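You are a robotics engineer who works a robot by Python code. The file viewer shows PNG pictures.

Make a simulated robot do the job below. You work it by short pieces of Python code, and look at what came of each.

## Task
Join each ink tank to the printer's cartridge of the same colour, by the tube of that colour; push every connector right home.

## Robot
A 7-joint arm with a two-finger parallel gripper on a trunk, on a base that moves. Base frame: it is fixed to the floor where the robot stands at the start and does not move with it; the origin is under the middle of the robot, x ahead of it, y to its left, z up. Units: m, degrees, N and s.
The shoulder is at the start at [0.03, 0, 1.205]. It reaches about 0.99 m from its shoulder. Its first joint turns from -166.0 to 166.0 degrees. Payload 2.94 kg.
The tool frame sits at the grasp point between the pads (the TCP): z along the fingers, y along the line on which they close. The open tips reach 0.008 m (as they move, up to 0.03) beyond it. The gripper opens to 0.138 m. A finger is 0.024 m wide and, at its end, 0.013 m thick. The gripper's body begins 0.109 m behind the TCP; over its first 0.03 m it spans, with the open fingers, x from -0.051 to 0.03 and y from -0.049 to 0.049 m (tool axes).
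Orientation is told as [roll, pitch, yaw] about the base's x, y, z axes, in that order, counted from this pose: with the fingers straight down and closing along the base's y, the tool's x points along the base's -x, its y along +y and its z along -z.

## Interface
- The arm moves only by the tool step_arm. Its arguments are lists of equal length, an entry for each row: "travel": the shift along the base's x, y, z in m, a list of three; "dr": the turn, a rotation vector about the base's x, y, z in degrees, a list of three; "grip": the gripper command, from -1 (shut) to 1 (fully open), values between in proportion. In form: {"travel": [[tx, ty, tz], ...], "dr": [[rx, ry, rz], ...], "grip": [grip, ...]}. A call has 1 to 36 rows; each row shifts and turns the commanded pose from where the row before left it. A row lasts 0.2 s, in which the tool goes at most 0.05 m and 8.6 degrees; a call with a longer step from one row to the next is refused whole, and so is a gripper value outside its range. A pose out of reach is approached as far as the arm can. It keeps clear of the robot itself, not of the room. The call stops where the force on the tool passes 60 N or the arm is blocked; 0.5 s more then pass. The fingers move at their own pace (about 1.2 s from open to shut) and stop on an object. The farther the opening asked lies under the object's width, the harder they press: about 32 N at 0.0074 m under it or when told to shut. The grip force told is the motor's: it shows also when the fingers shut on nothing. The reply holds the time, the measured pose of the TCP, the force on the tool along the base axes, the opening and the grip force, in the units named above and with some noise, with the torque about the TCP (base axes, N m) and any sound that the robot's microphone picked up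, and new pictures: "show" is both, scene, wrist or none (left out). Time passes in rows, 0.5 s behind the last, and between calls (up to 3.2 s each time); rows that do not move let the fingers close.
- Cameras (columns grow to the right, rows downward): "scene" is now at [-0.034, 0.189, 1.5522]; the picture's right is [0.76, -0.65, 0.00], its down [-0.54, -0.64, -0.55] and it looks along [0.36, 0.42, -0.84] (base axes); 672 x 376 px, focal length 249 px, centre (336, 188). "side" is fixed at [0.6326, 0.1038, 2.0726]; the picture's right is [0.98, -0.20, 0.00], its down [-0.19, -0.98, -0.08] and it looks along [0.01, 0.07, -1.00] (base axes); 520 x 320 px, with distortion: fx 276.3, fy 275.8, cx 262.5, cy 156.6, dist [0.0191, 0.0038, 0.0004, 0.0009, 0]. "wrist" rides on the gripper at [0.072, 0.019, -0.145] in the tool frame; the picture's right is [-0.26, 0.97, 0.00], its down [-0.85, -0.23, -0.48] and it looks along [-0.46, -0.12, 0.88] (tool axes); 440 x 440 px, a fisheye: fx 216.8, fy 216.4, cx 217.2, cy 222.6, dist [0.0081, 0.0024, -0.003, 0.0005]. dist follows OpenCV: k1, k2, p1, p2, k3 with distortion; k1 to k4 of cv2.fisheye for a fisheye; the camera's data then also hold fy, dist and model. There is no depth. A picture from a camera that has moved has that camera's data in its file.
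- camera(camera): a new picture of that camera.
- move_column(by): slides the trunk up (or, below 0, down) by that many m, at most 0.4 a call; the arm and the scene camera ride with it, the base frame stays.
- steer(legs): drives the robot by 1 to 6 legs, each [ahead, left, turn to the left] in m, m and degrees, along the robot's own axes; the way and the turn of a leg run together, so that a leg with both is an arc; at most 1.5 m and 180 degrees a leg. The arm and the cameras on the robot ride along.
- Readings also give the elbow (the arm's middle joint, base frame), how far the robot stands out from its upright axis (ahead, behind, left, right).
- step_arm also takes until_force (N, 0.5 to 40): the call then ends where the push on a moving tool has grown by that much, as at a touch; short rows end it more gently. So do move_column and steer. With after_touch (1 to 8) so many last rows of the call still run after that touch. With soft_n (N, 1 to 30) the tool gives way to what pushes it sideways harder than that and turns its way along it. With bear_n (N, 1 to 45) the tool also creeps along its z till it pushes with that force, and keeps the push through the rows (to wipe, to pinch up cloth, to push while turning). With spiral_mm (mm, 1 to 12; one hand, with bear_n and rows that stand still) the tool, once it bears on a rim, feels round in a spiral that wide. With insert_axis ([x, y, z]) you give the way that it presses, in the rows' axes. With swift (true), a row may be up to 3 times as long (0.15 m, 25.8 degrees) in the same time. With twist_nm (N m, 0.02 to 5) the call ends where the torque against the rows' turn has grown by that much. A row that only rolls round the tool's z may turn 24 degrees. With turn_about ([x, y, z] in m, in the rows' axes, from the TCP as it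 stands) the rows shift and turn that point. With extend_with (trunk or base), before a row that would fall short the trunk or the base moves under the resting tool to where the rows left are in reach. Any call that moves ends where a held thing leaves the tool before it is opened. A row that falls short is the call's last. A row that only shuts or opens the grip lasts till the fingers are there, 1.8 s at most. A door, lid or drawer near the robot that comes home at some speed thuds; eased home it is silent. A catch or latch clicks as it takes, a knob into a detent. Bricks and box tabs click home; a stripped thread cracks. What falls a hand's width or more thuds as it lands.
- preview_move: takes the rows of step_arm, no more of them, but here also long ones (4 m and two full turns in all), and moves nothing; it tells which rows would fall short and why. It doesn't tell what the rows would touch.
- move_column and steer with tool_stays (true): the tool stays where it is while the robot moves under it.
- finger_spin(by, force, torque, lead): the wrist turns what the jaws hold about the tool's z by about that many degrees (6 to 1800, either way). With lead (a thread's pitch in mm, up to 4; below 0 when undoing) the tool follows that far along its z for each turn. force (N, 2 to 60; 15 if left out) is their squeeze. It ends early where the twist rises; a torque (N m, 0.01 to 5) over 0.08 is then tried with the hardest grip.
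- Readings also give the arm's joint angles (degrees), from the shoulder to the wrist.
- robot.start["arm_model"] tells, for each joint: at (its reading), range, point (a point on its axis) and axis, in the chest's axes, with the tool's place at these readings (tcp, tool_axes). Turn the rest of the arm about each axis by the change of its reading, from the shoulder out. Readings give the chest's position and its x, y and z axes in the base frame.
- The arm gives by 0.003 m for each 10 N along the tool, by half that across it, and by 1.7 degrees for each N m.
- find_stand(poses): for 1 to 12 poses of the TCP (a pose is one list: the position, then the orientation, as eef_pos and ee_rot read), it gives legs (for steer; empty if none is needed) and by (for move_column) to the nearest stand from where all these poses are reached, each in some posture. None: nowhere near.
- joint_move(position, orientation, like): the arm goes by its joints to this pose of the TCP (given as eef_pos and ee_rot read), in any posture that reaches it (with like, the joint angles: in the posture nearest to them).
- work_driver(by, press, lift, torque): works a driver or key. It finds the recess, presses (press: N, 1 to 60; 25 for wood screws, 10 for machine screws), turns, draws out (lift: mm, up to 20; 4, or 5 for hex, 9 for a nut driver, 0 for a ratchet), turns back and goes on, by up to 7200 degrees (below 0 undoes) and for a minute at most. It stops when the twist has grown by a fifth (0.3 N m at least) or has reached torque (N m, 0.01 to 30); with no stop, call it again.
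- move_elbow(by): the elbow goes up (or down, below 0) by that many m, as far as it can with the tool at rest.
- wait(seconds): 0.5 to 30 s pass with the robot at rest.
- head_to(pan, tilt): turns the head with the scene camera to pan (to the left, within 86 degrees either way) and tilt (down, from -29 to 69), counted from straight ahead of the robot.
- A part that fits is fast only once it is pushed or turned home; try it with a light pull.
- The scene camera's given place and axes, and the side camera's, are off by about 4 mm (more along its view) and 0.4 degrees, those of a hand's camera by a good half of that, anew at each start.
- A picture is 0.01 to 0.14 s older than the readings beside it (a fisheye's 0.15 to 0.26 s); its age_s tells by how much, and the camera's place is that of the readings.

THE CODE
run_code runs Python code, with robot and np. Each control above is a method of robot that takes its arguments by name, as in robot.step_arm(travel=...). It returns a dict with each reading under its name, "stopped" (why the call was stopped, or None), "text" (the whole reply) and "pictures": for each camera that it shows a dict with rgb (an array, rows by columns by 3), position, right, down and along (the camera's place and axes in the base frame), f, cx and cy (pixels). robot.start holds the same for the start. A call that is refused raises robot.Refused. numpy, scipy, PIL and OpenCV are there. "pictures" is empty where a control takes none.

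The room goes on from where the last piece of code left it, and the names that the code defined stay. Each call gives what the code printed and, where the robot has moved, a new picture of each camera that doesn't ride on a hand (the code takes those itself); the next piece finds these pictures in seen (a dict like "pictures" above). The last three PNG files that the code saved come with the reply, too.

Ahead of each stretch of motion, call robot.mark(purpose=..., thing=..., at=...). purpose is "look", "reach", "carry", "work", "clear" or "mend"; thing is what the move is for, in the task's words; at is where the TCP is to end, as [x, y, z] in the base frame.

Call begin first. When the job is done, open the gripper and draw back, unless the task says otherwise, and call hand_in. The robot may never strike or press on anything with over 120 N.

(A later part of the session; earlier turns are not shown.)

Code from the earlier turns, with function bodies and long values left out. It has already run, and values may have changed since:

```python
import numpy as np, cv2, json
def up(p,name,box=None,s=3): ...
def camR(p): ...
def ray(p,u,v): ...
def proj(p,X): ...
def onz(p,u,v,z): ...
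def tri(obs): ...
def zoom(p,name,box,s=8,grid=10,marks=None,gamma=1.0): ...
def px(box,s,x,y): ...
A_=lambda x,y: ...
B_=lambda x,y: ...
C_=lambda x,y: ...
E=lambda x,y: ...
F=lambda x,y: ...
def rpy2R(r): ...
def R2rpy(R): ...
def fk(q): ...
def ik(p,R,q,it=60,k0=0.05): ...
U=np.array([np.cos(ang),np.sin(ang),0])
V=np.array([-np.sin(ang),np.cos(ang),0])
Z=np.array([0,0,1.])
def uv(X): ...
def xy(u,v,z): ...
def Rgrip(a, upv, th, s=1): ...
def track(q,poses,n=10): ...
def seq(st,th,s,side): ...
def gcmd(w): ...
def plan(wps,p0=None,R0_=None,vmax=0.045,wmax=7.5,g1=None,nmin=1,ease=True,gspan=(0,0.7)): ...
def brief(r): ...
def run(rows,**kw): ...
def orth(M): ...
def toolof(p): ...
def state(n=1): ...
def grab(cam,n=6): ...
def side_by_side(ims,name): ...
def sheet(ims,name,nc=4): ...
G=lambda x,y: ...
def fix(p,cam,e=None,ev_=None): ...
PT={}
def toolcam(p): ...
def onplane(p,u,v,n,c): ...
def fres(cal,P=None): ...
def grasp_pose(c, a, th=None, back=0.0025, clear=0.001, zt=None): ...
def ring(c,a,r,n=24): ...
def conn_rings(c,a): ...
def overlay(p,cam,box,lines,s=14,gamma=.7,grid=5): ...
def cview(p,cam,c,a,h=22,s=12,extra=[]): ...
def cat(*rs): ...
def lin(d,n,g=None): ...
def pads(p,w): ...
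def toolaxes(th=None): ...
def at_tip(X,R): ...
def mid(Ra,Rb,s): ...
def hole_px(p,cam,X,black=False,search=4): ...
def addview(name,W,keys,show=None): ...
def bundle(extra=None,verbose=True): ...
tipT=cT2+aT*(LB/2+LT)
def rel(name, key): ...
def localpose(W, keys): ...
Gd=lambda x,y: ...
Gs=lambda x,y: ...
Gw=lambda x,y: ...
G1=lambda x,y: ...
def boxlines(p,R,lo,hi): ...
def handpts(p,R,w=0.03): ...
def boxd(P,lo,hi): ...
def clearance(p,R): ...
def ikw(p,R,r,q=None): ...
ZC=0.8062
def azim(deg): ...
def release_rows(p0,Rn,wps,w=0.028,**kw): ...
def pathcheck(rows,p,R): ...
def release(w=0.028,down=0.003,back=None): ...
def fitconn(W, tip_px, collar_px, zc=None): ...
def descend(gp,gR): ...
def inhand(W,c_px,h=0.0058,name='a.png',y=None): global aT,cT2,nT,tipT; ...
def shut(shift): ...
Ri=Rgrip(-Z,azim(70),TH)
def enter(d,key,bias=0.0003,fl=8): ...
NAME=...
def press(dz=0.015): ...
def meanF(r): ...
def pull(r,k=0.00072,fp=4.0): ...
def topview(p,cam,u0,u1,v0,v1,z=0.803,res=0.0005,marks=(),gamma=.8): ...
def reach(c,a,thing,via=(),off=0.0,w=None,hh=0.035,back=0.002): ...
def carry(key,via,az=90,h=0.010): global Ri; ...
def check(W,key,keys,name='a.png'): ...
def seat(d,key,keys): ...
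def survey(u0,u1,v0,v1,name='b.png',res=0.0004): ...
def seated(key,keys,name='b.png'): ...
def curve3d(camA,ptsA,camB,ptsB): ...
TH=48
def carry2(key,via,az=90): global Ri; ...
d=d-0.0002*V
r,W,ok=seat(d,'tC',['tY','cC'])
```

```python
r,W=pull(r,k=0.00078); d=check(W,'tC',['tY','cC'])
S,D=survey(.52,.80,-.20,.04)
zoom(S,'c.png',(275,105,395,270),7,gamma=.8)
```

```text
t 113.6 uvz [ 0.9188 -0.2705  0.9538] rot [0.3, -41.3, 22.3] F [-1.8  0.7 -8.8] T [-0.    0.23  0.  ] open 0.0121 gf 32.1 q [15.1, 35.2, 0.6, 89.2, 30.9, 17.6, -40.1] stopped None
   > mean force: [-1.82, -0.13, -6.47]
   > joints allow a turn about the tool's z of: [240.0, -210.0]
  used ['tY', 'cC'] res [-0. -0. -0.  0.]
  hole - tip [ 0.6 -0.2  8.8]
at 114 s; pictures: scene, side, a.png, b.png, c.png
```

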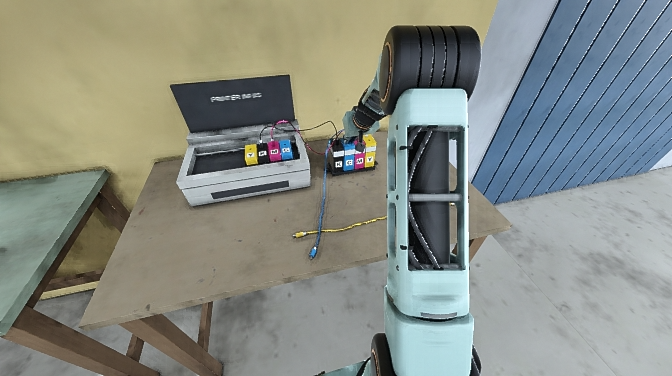

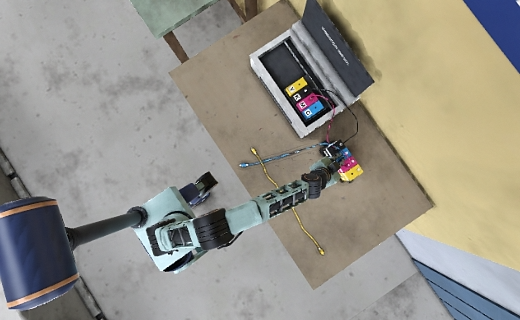

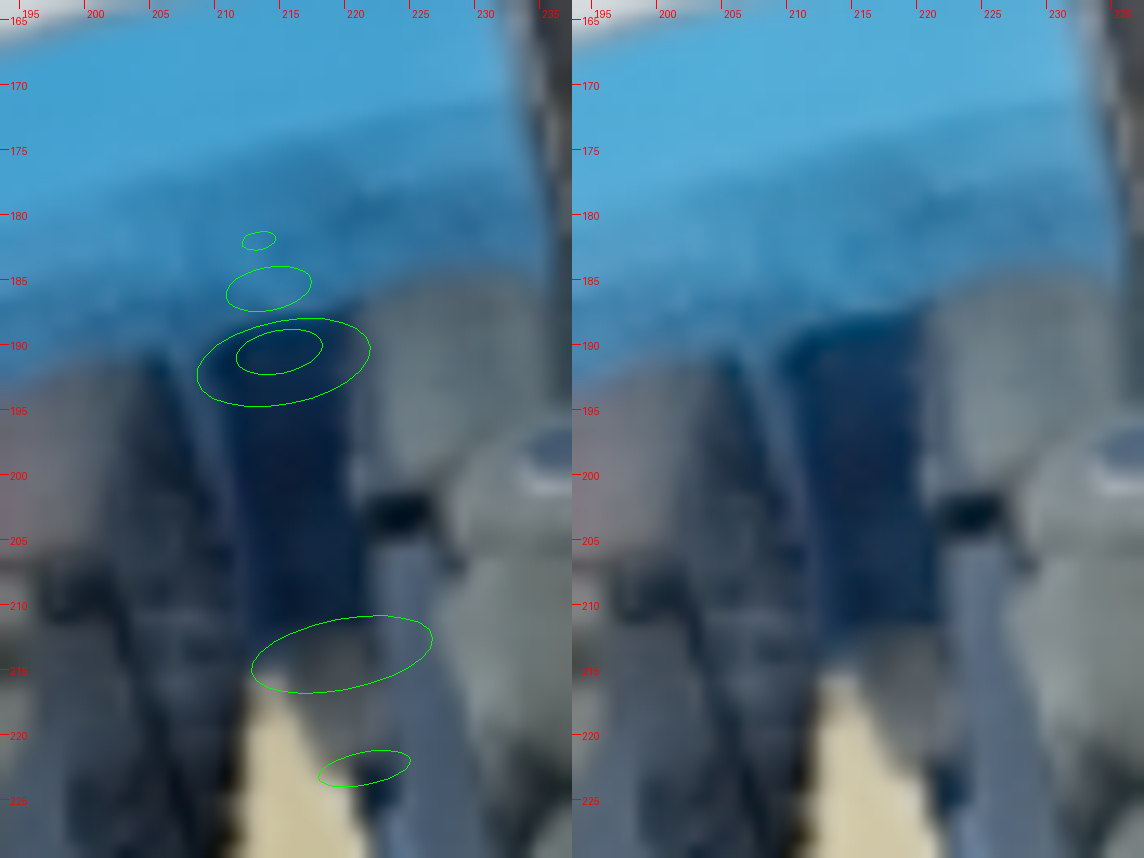

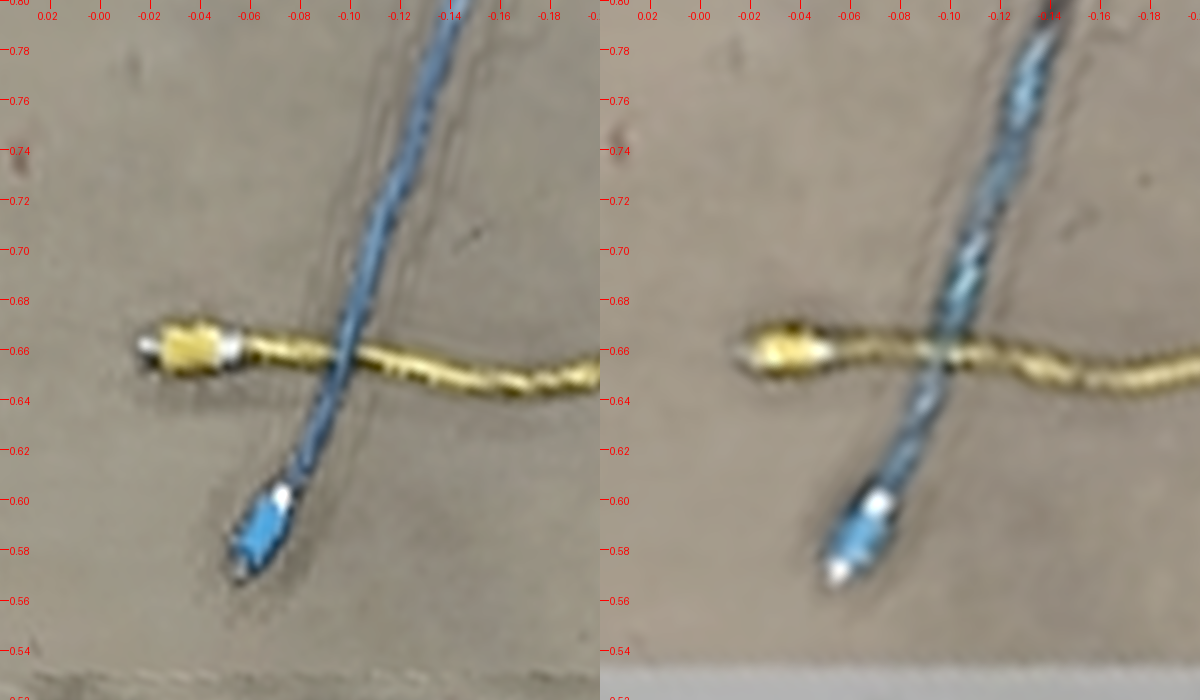

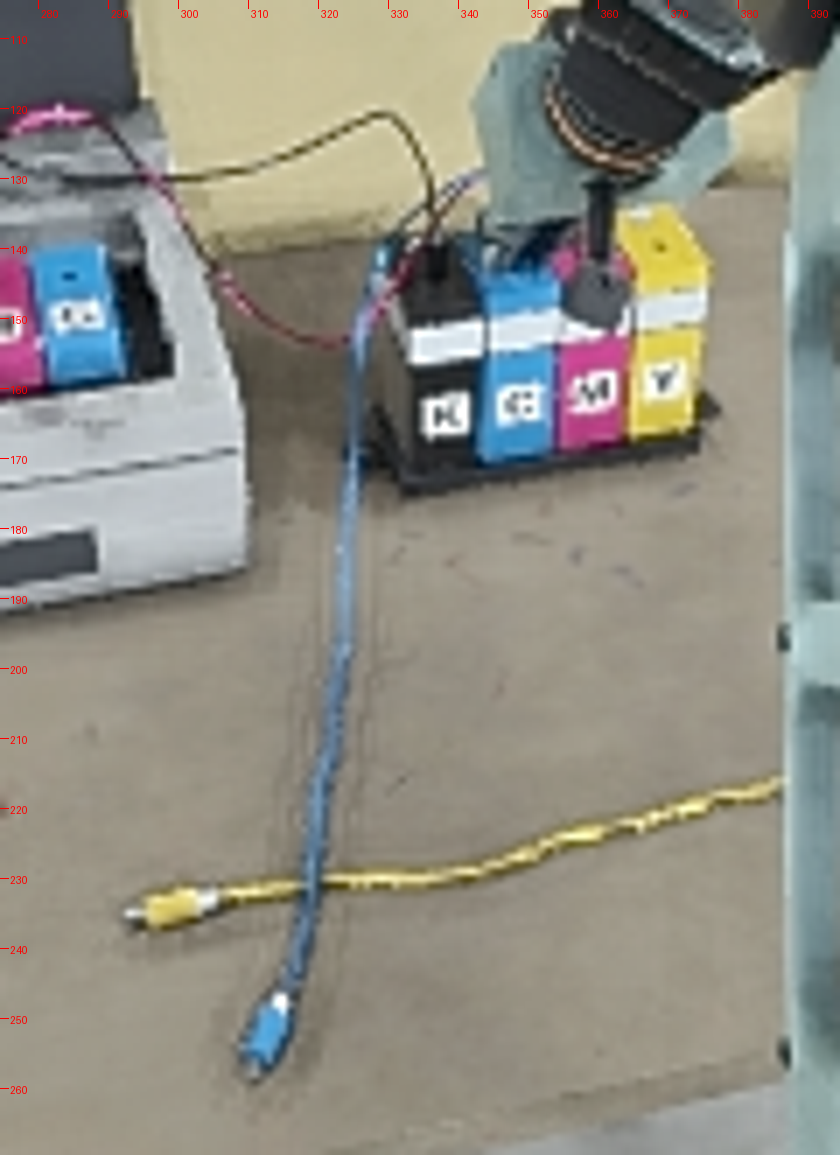

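```python
cC_=xy(0.585,-0.064,ZC); aC=azim(61)
for th in (35,40,45,50):
    gp,gR=grasp_pose(cC_,aC,th=th,clear=0); q,e,sv=ikw(gp+0.035*Z,gR,r,[0,50,0,90,30,80,20])
    Rj=Rgrip(-Z,-U,th); q2,e2,sv2=ikw(PT['cC']-0.045*Rj[:,2],Rj,r,[-15,40,-10,85,0,10,10])
    print(th,{k:float(v) for k,v in clearance(gp,gR).items()},q.round(0),round(e,4),round(sv,3),'|',q2.round(0),round(sv2,3))
```

```text
35 {'printer': 0.13, 'cart': 0.175, 'tank': 0.17, 'tkconn': 0.169, 'lid': 0.303} [-2. 39. -4. 96. 18. 78. 18.] 0.0 0.135 | [-27.  36. -22.  99.   2.  -7.  15.] 0.066
40 {'printer': 0.119, 'cart': 0.165, 'tank': 0.145, 'tkconn': 0.141, 'lid': 0.286} [ 0. 43. -4. 92. 19. 83. 17.] 0.0 0.132 | [-24.  36. -18.  94.  -0.   2.  14.] 0.067
45 {'printer': 0.111, 'cart': 0.15, 'tank': 0.119, 'tkconn': 0.116, 'lid': 0.271} [ 2. 47. -3. 87. 20. 88. 17.] 0.0 0.129 | [-20.  36. -14.  89.  -1.  11.  13.] 0.075
50 {'printer': 0.097, 'cart': 0.136, 'tank': 0.092, 'tkconn': 0.095, 'lid': 0.258} [ 3. 51. -2. 83. 20. 93. 17.] 0.0 0.126 | [-17.  37. -11.  83.  -1.  21.  12.] 0.089
at 114 s; pictures: none, as the robot has not moved
```

```python
r=release(w=0.022,down=0.004)
We=seated('tC',['tY','cC'])
TH=45
r,W=reach(cC_,aC,'cyan tube, cartridge-end connector',via=[(xy(0.74,-0.205,0.985),0.45)],w=0.028)
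```

```text
t 115.5 uvz [ 0.8726 -0.2688  0.9842] rot [0.2, -41.8, 22.3] F [ 0.2 -0.4  0.6] T [ 0.01 -0.01  0.04] open 0.0217 gf 0.1 q [18.7, 26.8, 3.6, 98.5, 31.8, 16.3, -42.7] stopped None
   > joints allow a turn about the tool's z of: [240.0, -210.0]
  used ['tY', 'cC'] res [-0. -0.  0.  0.]
15 {'printer': 0.115, 'cart': 0.155, 'tank': 0.074, 'tkconn': 0.058, 'lid': 0.248} {'printer': np.float64(0.112), 'cart': np.float64(0.15), 'tank': np.float64(0.119), 'tkconn': np.float64(0.117), 'lid': np.float64(0.272)} every row is in reach
t 119.0 uvz [ 0.6094 -0.078   0.864 ] rot [0.0, 45.0, -6.3] F [ 0.5 -0.   0.2] T [-0.03  0.   -0.01] open 0.0267 gf 0.0 q [-3.4, 48.5, -11.0, 85.4, 23.8, 90.8, 13.1] stopped None
   > joints allow a turn about the tool's z of: [180.0, -250.0]
at 119 s; pictures: scene, side, b.png, c.png, a.png
```

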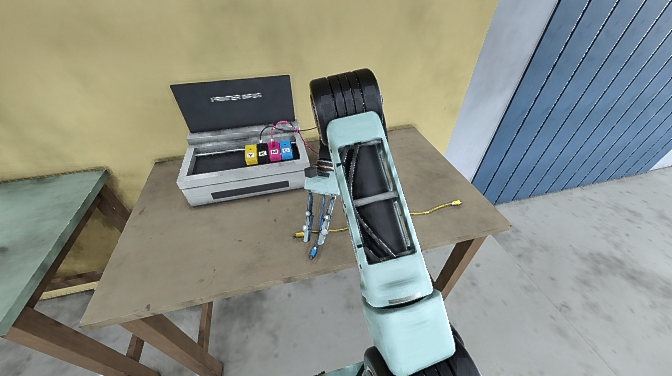

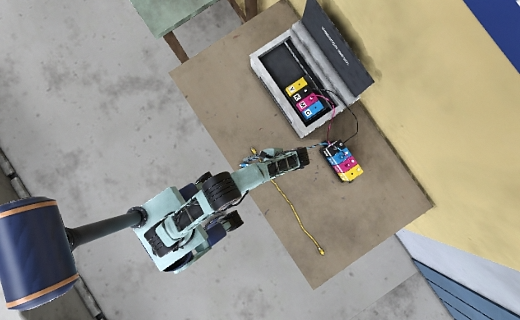

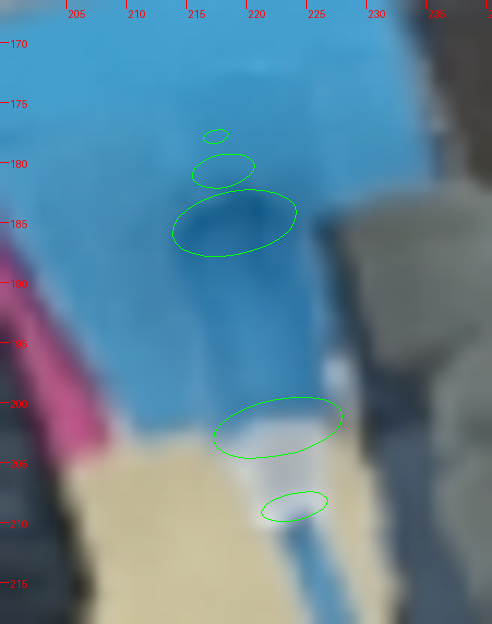

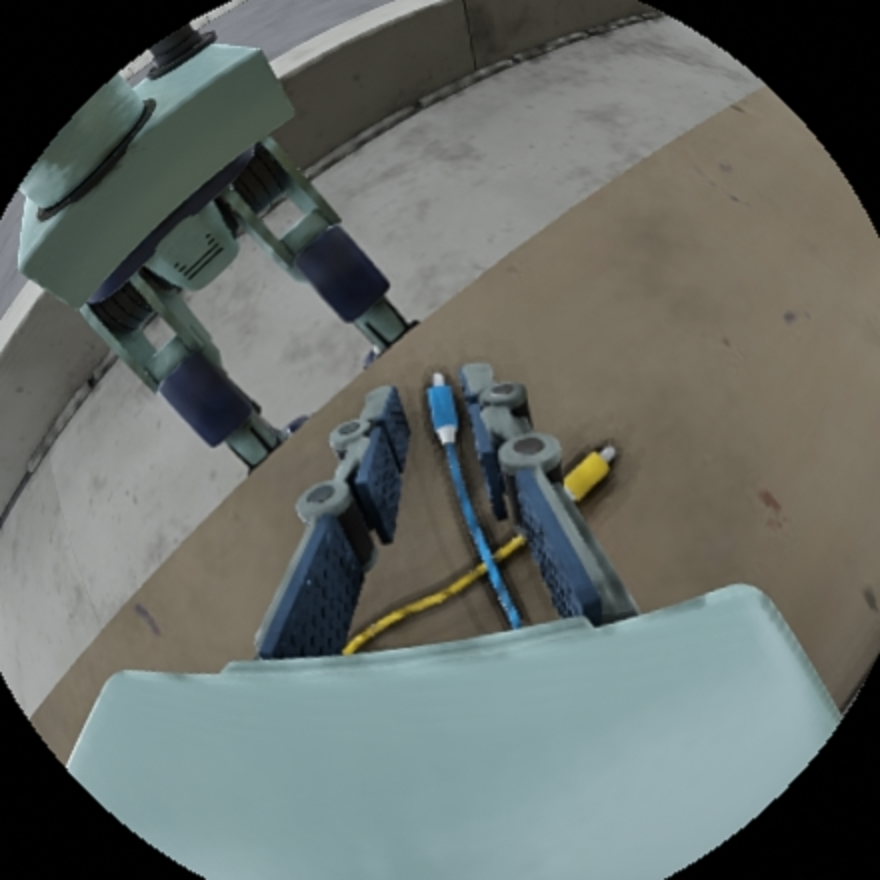

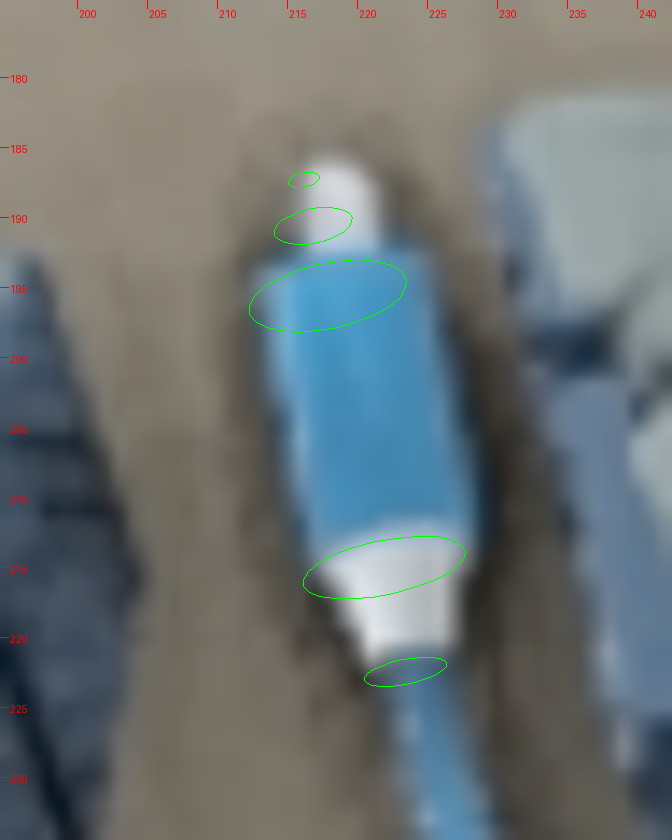

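```python
f=fix(W,'wrist')
cC_,aC=fitconn(W,(217.9,186.1),(223.9,221.3))
cview(W,f,cC_,aC,h=30,s=14).save('b.png')
gp,gR=grasp_pose(cC_,aC,back=0.0025,clear=0)
r,W=descend(gp,gR)
inhand(W,proj(fix(W,'wrist'),cC_))
```

```text
length 0.0399 azim 59.0 centre [ 0.5847 -0.0623  0.8062]
t 121.5 uvz [ 0.6006 -0.074   0.8302] rot [0.0, 45.1, -8.3] F [-0.  -0.3 -0.3] T [-0.02  0.01  0.05] open 0.0267 gf 0.1 q [-3.0, 50.4, -10.6, 88.6, 25.4, 85.8, 12.5] stopped stopped in row 10: the force on the tool changed by as much as was asked; the commanded pose now lies on the row's line, as far along as the tool got
   > joints allow a turn about the tool's z of: [180.0, -250.0]
   > stopped in row 10: the force on the tool changed by as much as was asked; the commanded pose now lies on the row's line, as far along as the tool got
tcp [ 0.6026 -0.0754  0.8306] aim [ 0.6029 -0.0733  0.83  ]
centre [-0.0015  0.002   0.0323] face beyond c2 (mm) 3.0
at 122 s; pictures: scene, side, b.png, a.png
```

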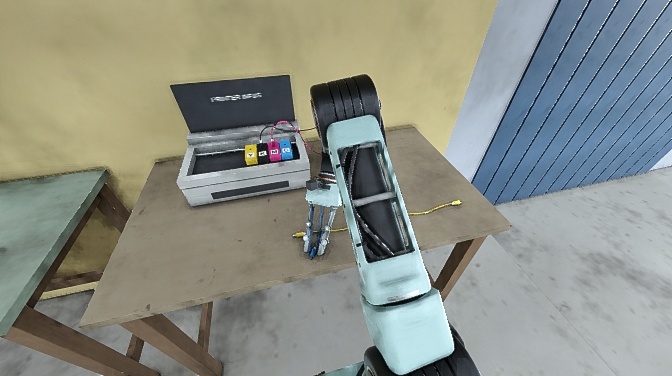

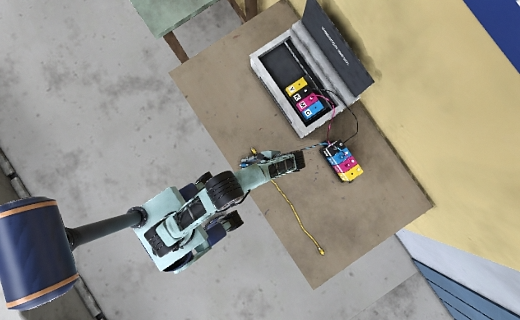

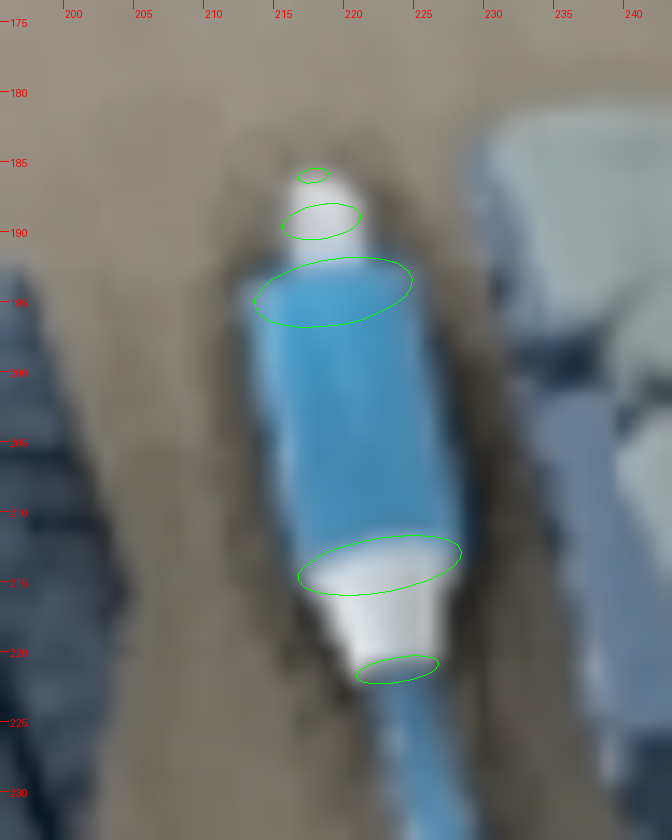

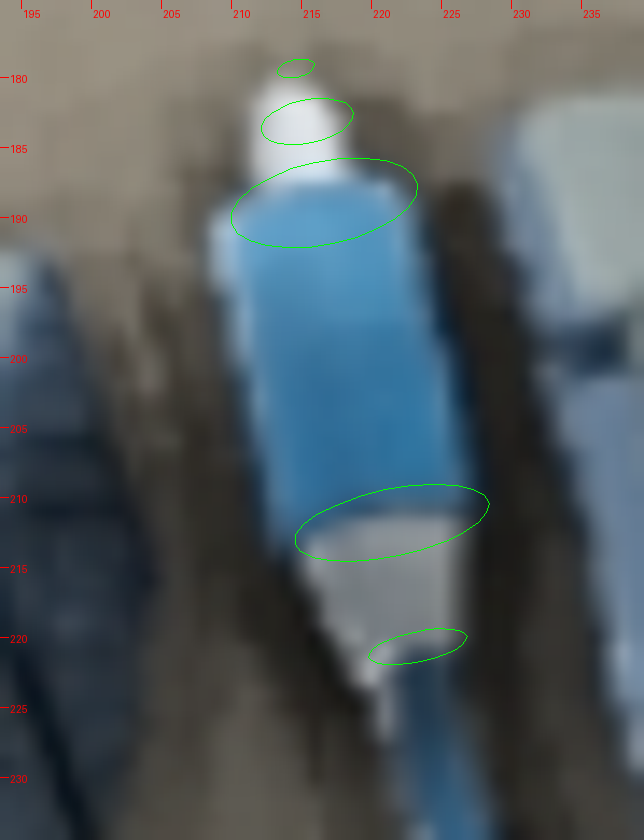

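```python
r,W=shut(np.zeros(3))
inhand(W,(217.2,201.8),y=0.0002)
```

```text
t 122.3 uvz [ 0.6005 -0.0741  0.8302] rot [0.0, 45.1, -8.3] F [-0.3  0.2  0.3] T [ 0.01  0.03 -0.01] open 0.012 gf 31.9 q [-3.0, 50.4, -10.6, 88.6, 25.4, 85.8, 12.5] stopped None
   > mean force: [0.06, 0.05, 0.18]
   > joints allow a turn about the tool's z of: [180.0, -250.0]
centre [-0.0023  0.0002  0.0315] face beyond c2 (mm) 2.0
at 122 s; pictures: scene, side, a.png
```

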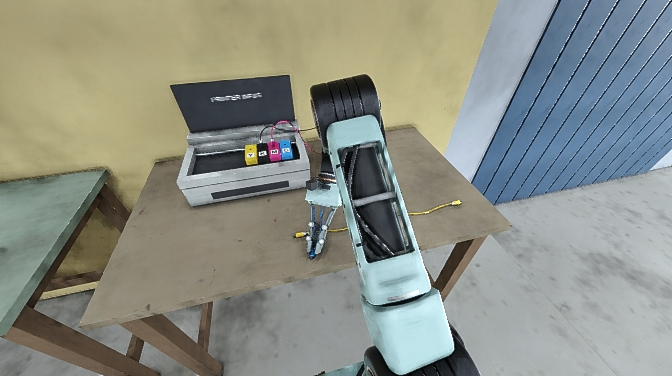

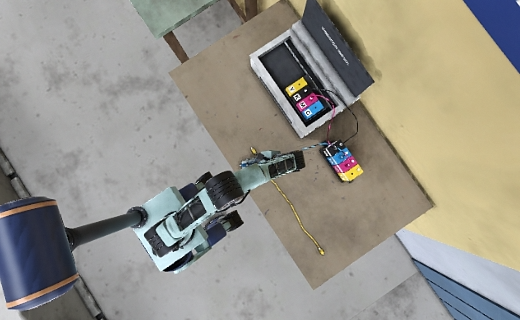

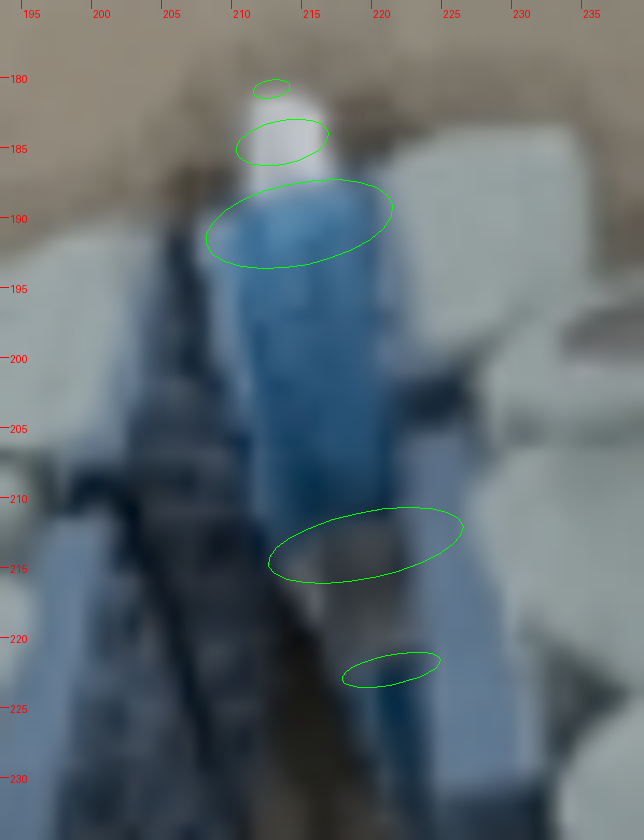

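```python
inhand(W,(217.5,202.2),y=0.0005)
r,W=carry2('cC',[(0.06*Z+0.012*U,0.1,True),(xy(0.73,-0.04,0.99),0.6,False),(xy(0.89,-0.04,0.99),0.95,False),(PT['cC']-0.012*U+0.028*Z,1,False),(PT['cC']+0.009*Z,1,False)])
d=check(W,'cC',['cC','cY','tY'])
```

```text
centre [-0.0026  0.0005  0.0312] face beyond c2 (mm) 1.6
20 {'printer': 0.058, 'cart': 0.038, 'tank': 0.128, 'tkconn': 0.127, 'lid': 0.139} every row is in reach
t 126.8 uvz [ 0.9464 -0.0389  0.9836] rot [0.4, -45.1, 22.3] F [0.1 0.1 0.4] T [ 0.05  0.02 -0.01] open 0.012 gf 31.3 q [-18.2, 35.6, -12.3, 86.5, -4.4, 14.1, 15.8] stopped None
   > joints allow a turn about the tool's z of: [210.0, -230.0]
  used ['cC', 'cY', 'tY'] res [ 0.1 -0.  -0.1  0.  -0.1  0. ]
  hole - tip [ 0.4 -1.2 -8.9]
at 127 s; pictures: scene, side, b.png, a.png
```

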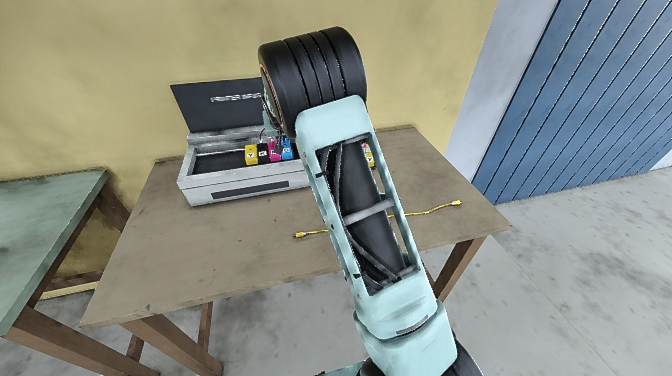

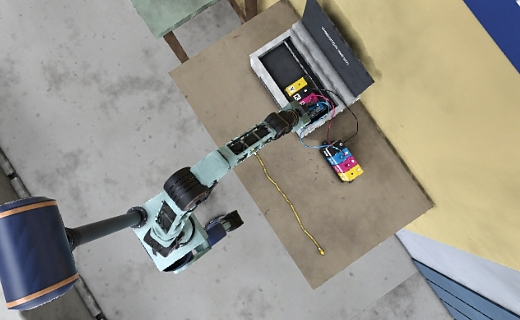

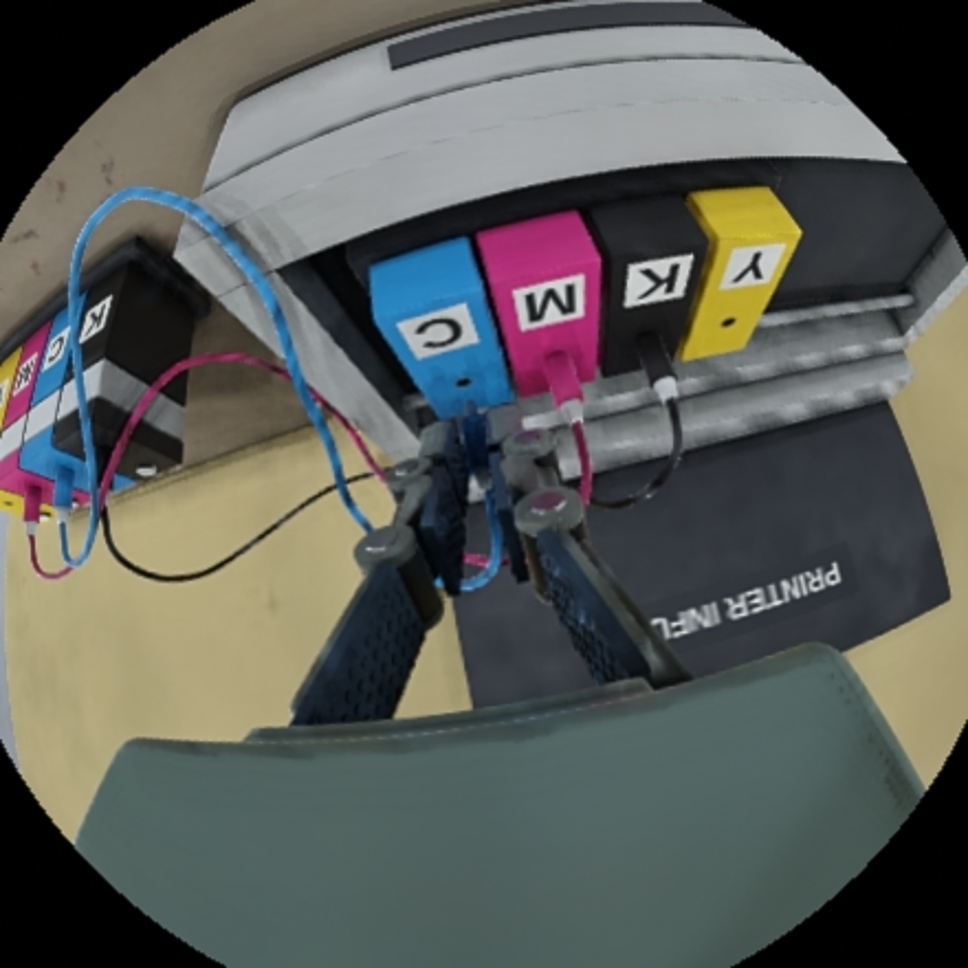

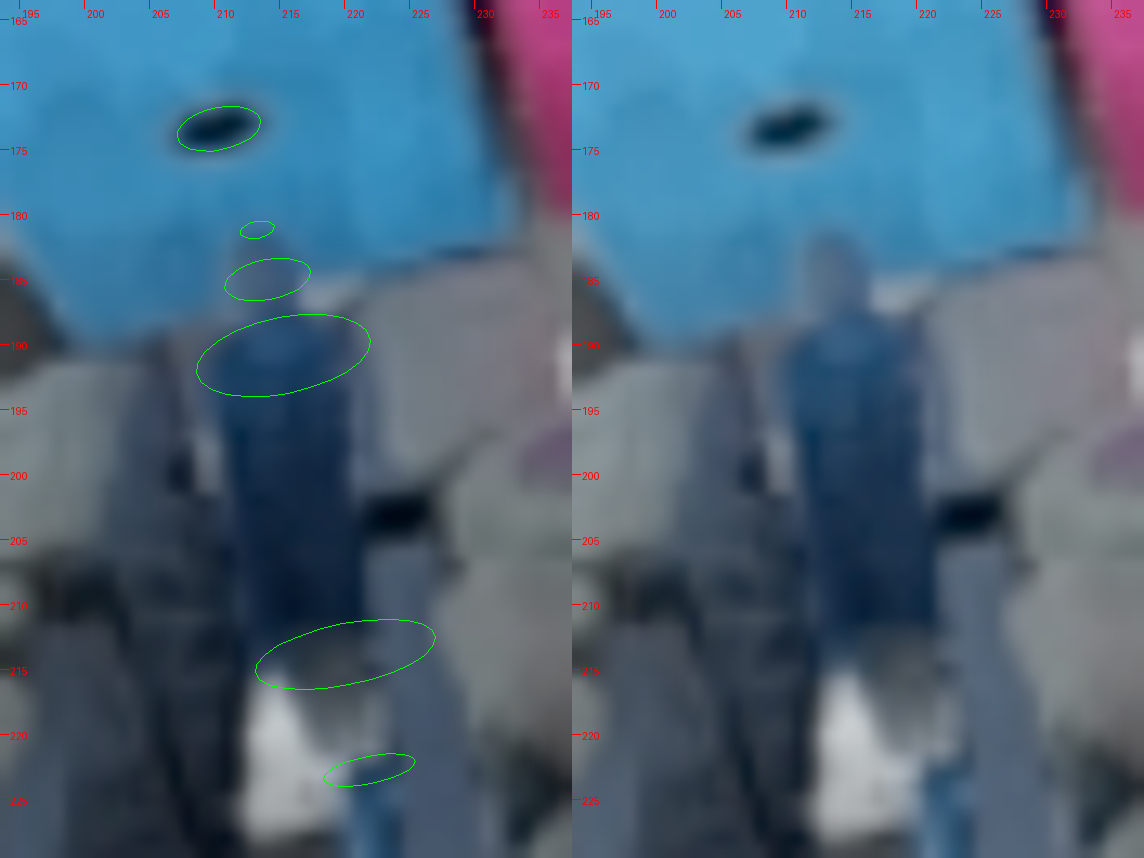

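```python
r,W,ok=seat(d+0.0001*V,'cC',['cY'])
```

```text
t 129.8 uvz [ 0.9476 -0.0404  0.9691] rot [0.6, -45.5, 22.0] F [0.9 0.1 2.8] T [-0.   -0.05  0.03] open 0.012 gf 31.8 q [-18.2, 36.5, -12.5, 87.6, -4.3, 11.7, 16.1] stopped stopped in row 13: the force on the tool changed by as much as was asked; the commanded pose now lies on the row's line, as far along as the tool got
   > joints allow a turn about the tool's z of: [210.0, -240.0]
   > stopped in row 13: the force on the tool changed by as much as was asked; the commanded pose now lies on the row's line, as far along as the tool got
  used ['cY'] res [-0. -0.]
  hole - tip [0.8 0.5 4.7]
t 131.5 uvz [ 0.9461 -0.0402  0.9656] rot [0.5, -46.5, 22.1] F [-2.8 -1.  14.8] T [-0.02 -0.28 -0.02] open 0.012 gf 32.3 q [-19.0, 37.2, -13.5, 88.5, -4.3, 9.4, 16.6] stopped None
   > mean force: [-2.14, -1.39, 14.28]
   > joints allow a turn about the tool's z of: [210.0, -240.0]
   > heard: snap
  used ['cY'] res [-0. -0.]
  hole - tip [0.4 0.2 9.4]
at 132 s; pictures: scene, side, b.png, a.png
```

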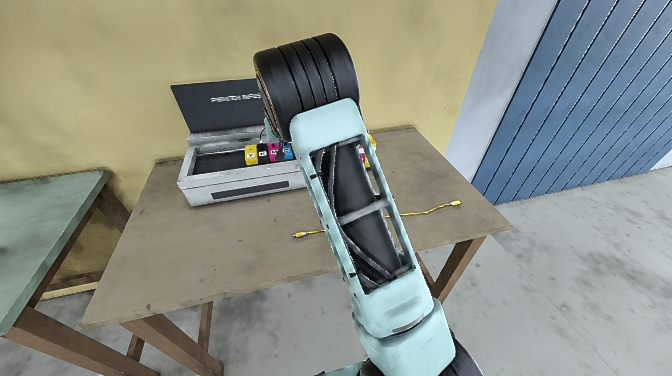

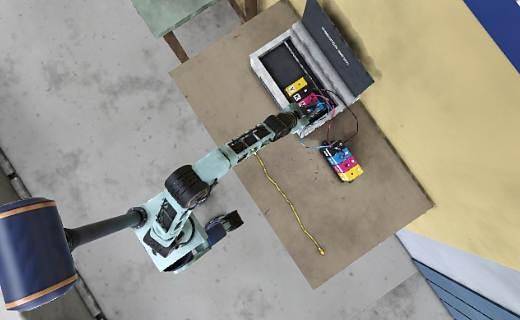

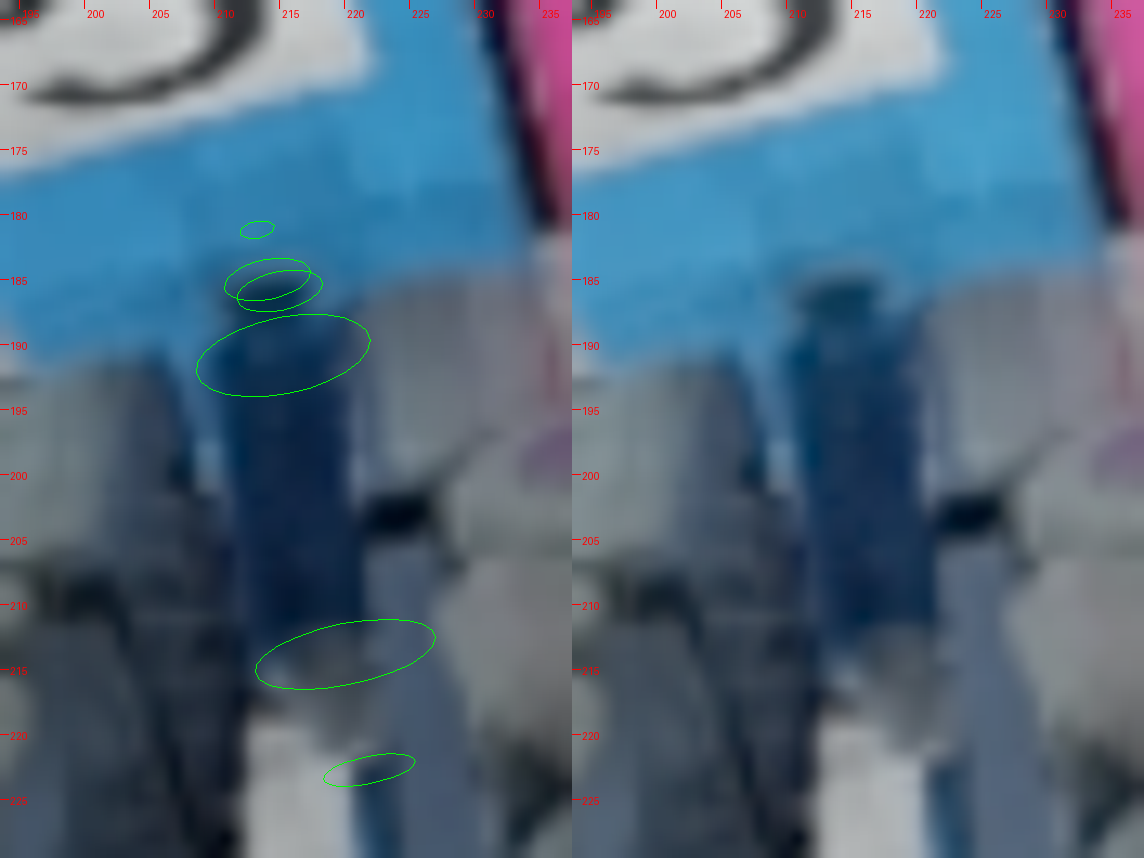

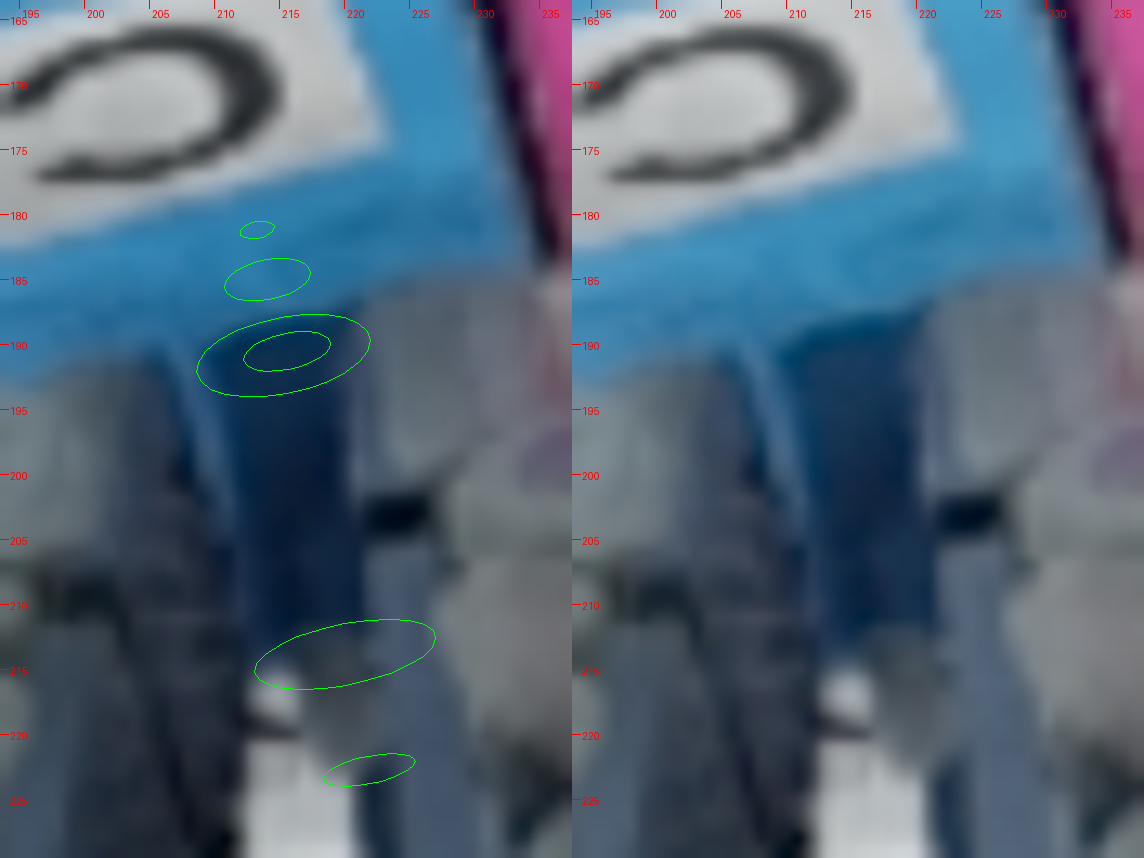

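```python
r,W=pull(r,k=0.00076); d=check(W,'cC',['cY'])
if meanF(r)[2]<-2 and d[2]>0.0085:
    r=release(w=0.023)
    Wf=seated('cC',['cY'])
    TH=50; cC_=PT['YR'].copy(); aC=-V
    r,W=reach(cC_,aC,'yellow tube, tank-end connector',via=[(xy(0.78,-0.19,1.0),0.35)],w=0.028)
```

```text
t 132.8 uvz [ 0.9465 -0.0393  0.9658] rot [0.3, -45.2, 22.2] F [ 4.  -1.5 -2.1] T [-0.03 -0.04  0.02] open 0.012 gf 32.6 q [-18.6, 36.9, -12.9, 87.6, -4.3, 11.7, 16.3] stopped None
   > mean force: [3.12, 0.58, -1.55]
   > joints allow a turn about the tool's z of: [210.0, -240.0]
  used ['cY'] res [ 0. -0.]
  hole - tip [ 0.6 -0.3  9.8]
at 133 s; pictures: scene, side, a.png
```

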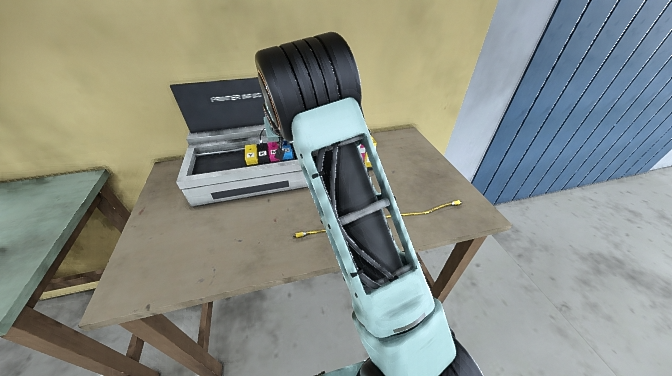

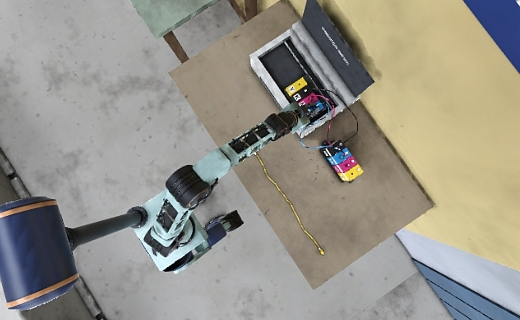

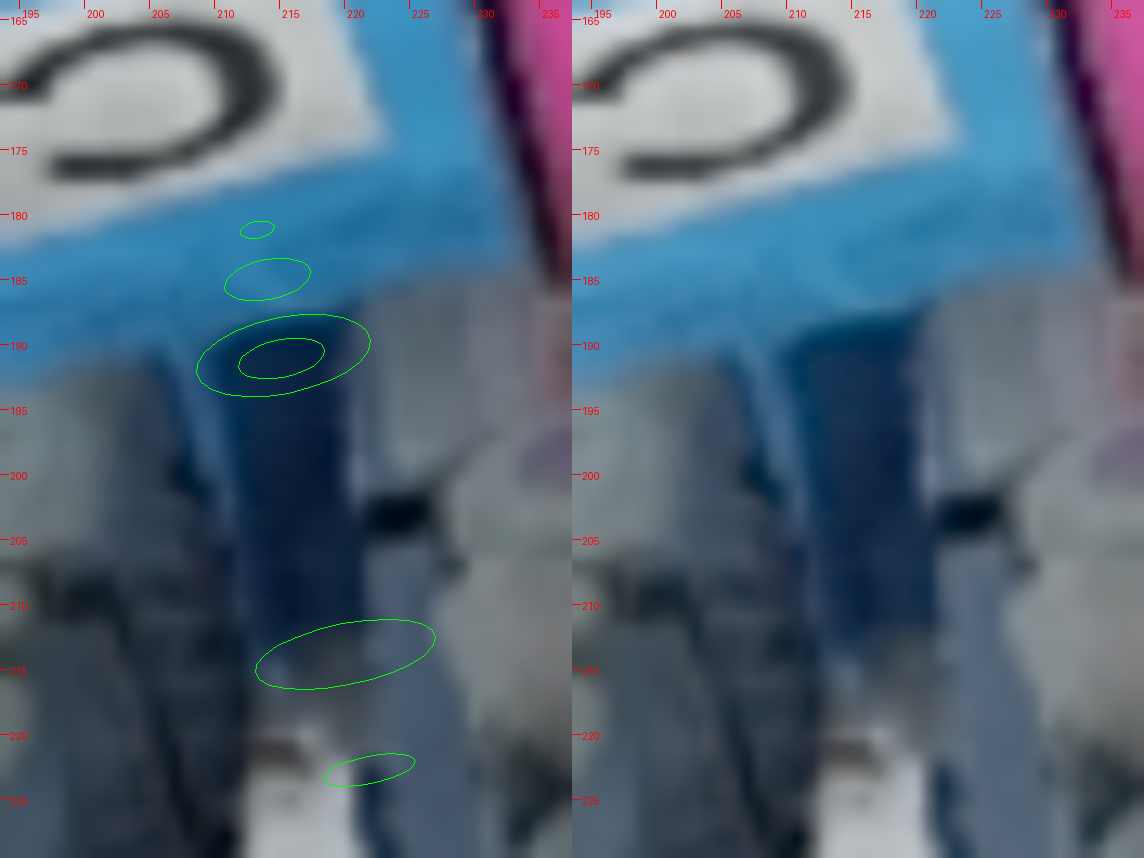

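```python
r=run(cat(lin([0,0,0.0025],1),lin([0,0,0],2))); W=grab('wrist',8); d=check(W,'cC',['cY'])
if meanF(r)[2]<-2.5 and d[2]>0.0085:
    r=release(w=0.023)
    Wf=seated('cC',['cY'])
    TH=50; cC_=PT['YR'].copy(); aC=-V
    r,W=reach(cC_,aC,'yellow tube, tank-end connector',via=[(xy(0.78,-0.19,1.0),0.35)],w=0.028)
```

```text
t 133.5 uvz [ 0.9469 -0.0393  0.9662] rot [0.3, -44.6, 22.1] F [-0.2  0.9 -8. ] T [ 0.01  0.19 -0.02] open 0.012 gf 32.2 q [-18.1, 36.9, -12.3, 87.0, -4.2, 12.8, 15.9] stopped None
   > mean force: [1.43, 0.33, -7.12]
   > joints allow a turn about the tool's z of: [210.0, -240.0]
  used ['cY'] res [-0. -0.]
  hole - tip [ 0.  -0.6 10.2]
t 135.2 uvz [ 0.9014 -0.0403  0.9962] rot [0.1, -45.4, 22.3] F [0.2 0.3 0.2] T [-0.03  0.    0.05] open 0.0228 gf 0.0 q [-23.1, 28.5, -16.4, 96.7, -5.5, 11.2, 17.6] stopped None
   > joints allow a turn about the tool's z of: [220.0, -240.0]
  used ['cY'] res [ 0. -0.]
19 {'printer': 0.071, 'cart': 0.062, 'tank': 0.116, 'tkconn': 0.114, 'lid': 0.193} {'printer': np.float64(0.275), 'cart': np.float64(0.333), 'tank': np.float64(0.199), 'tkconn': np.float64(0.227), 'lid': np.float64(0.443)} every row is in reach
t 139.5 uvz [ 0.6584 -0.5488  0.8636] rot [0.3, 50.0, 112.6] F [ 0.2 -0.9 -0.1] T [0.   0.   0.01] open 0.0276 gf 0.0 q [6.8, 43.6, -23.5, 103.9, -66.6, 32.9, -53.6] stopped None
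   > joints allow a turn about the tool's z of: [330.0, -120.0]
at 139 s; pictures: scene, side, b.png, c.png, a.png
```

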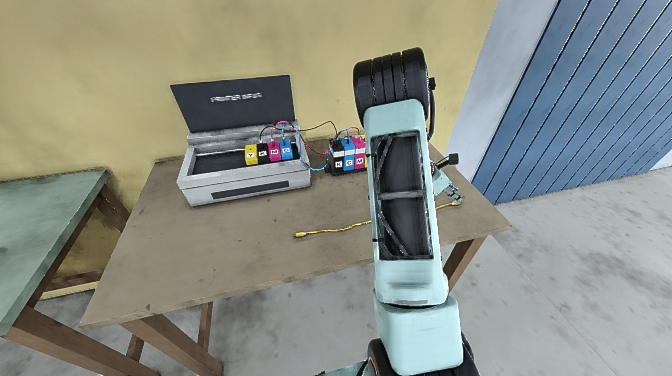

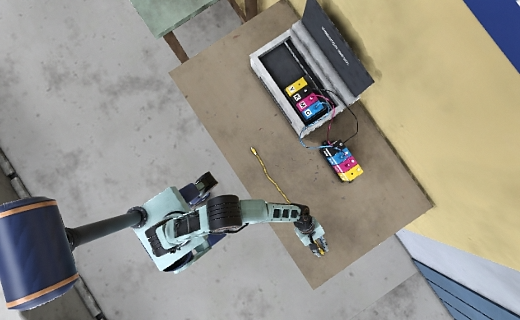

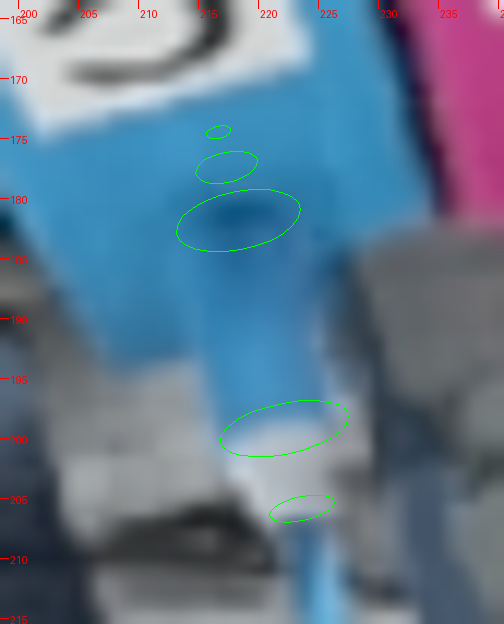

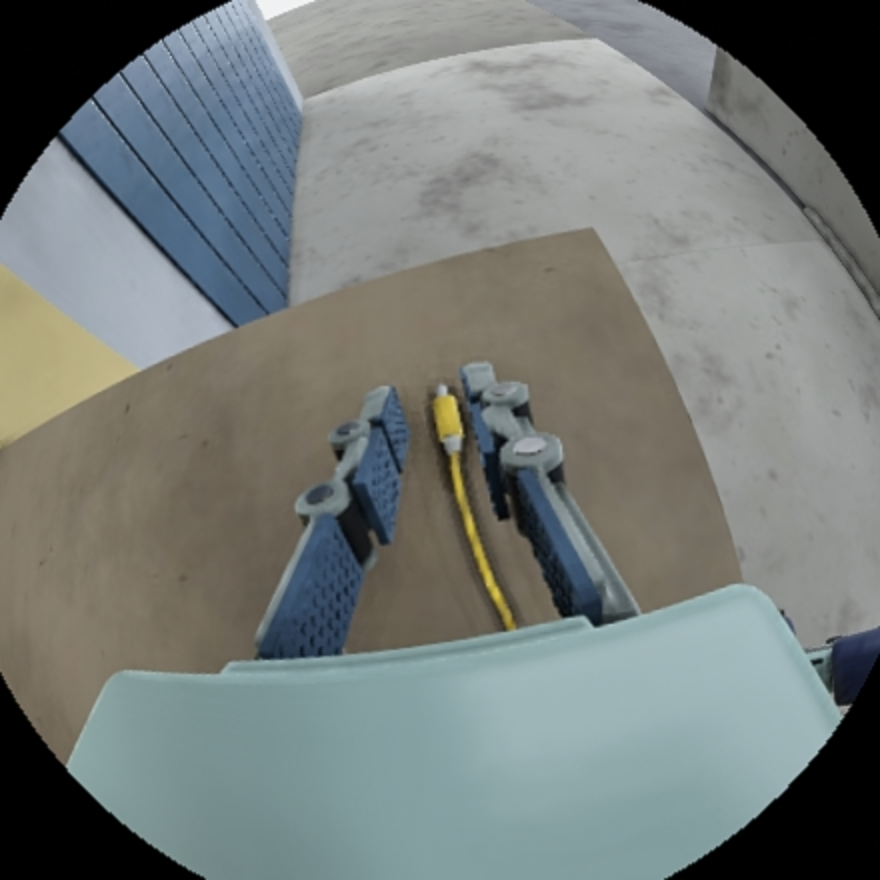

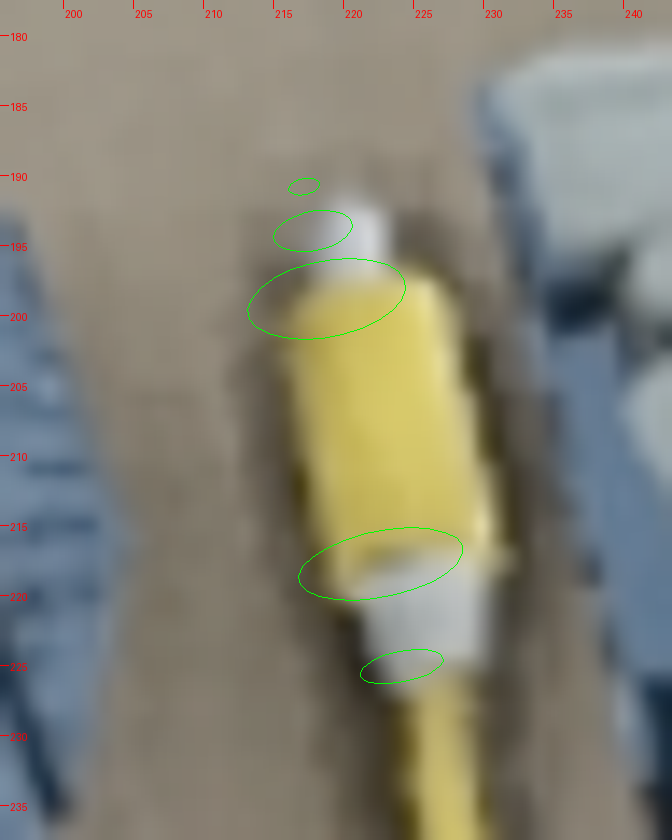

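```python
f=fix(W,'wrist')
cC_,aC=fitconn(W,(219.9,192.1),(226.8,226.3))
cview(W,f,cC_,aC,h=30,s=14).save('b.png')
gp,gR=grasp_pose(cC_,aC,back=0.0025,clear=0)
r,W=descend(gp,gR)
inhand(W,proj(fix(W,'wrist'),cC_))
```

```text
length 0.0395 azim 179.7 centre [ 0.6563 -0.5787  0.8062]
t 142.2 uvz [ 0.6583 -0.556   0.8274] rot [-0.5, 50.2, 111.9] F [-0.3 -0.4 -0.4] T [-0.01  0.02  0.01] open 0.0276 gf 0.0 q [6.5, 48.7, -25.2, 102.9, -69.3, 29.7, -47.9] stopped stopped in row 11: the force on the tool changed by as much as was asked; the commanded pose now lies on the row's line, as far along as the tool got
   > joints allow a turn about the tool's z of: [330.0, -130.0]
   > stopped in row 11: the force on the tool changed by as much as was asked; the commanded pose now lies on the row's line, as far along as the tool got
tcp [ 0.6574 -0.5575  0.8293] aim [ 0.6565 -0.5565  0.8288]
centre [-0.0039  0.0012  0.0306] face beyond c2 (mm) 1.2
at 142 s; pictures: scene, side, b.png, a.png
```

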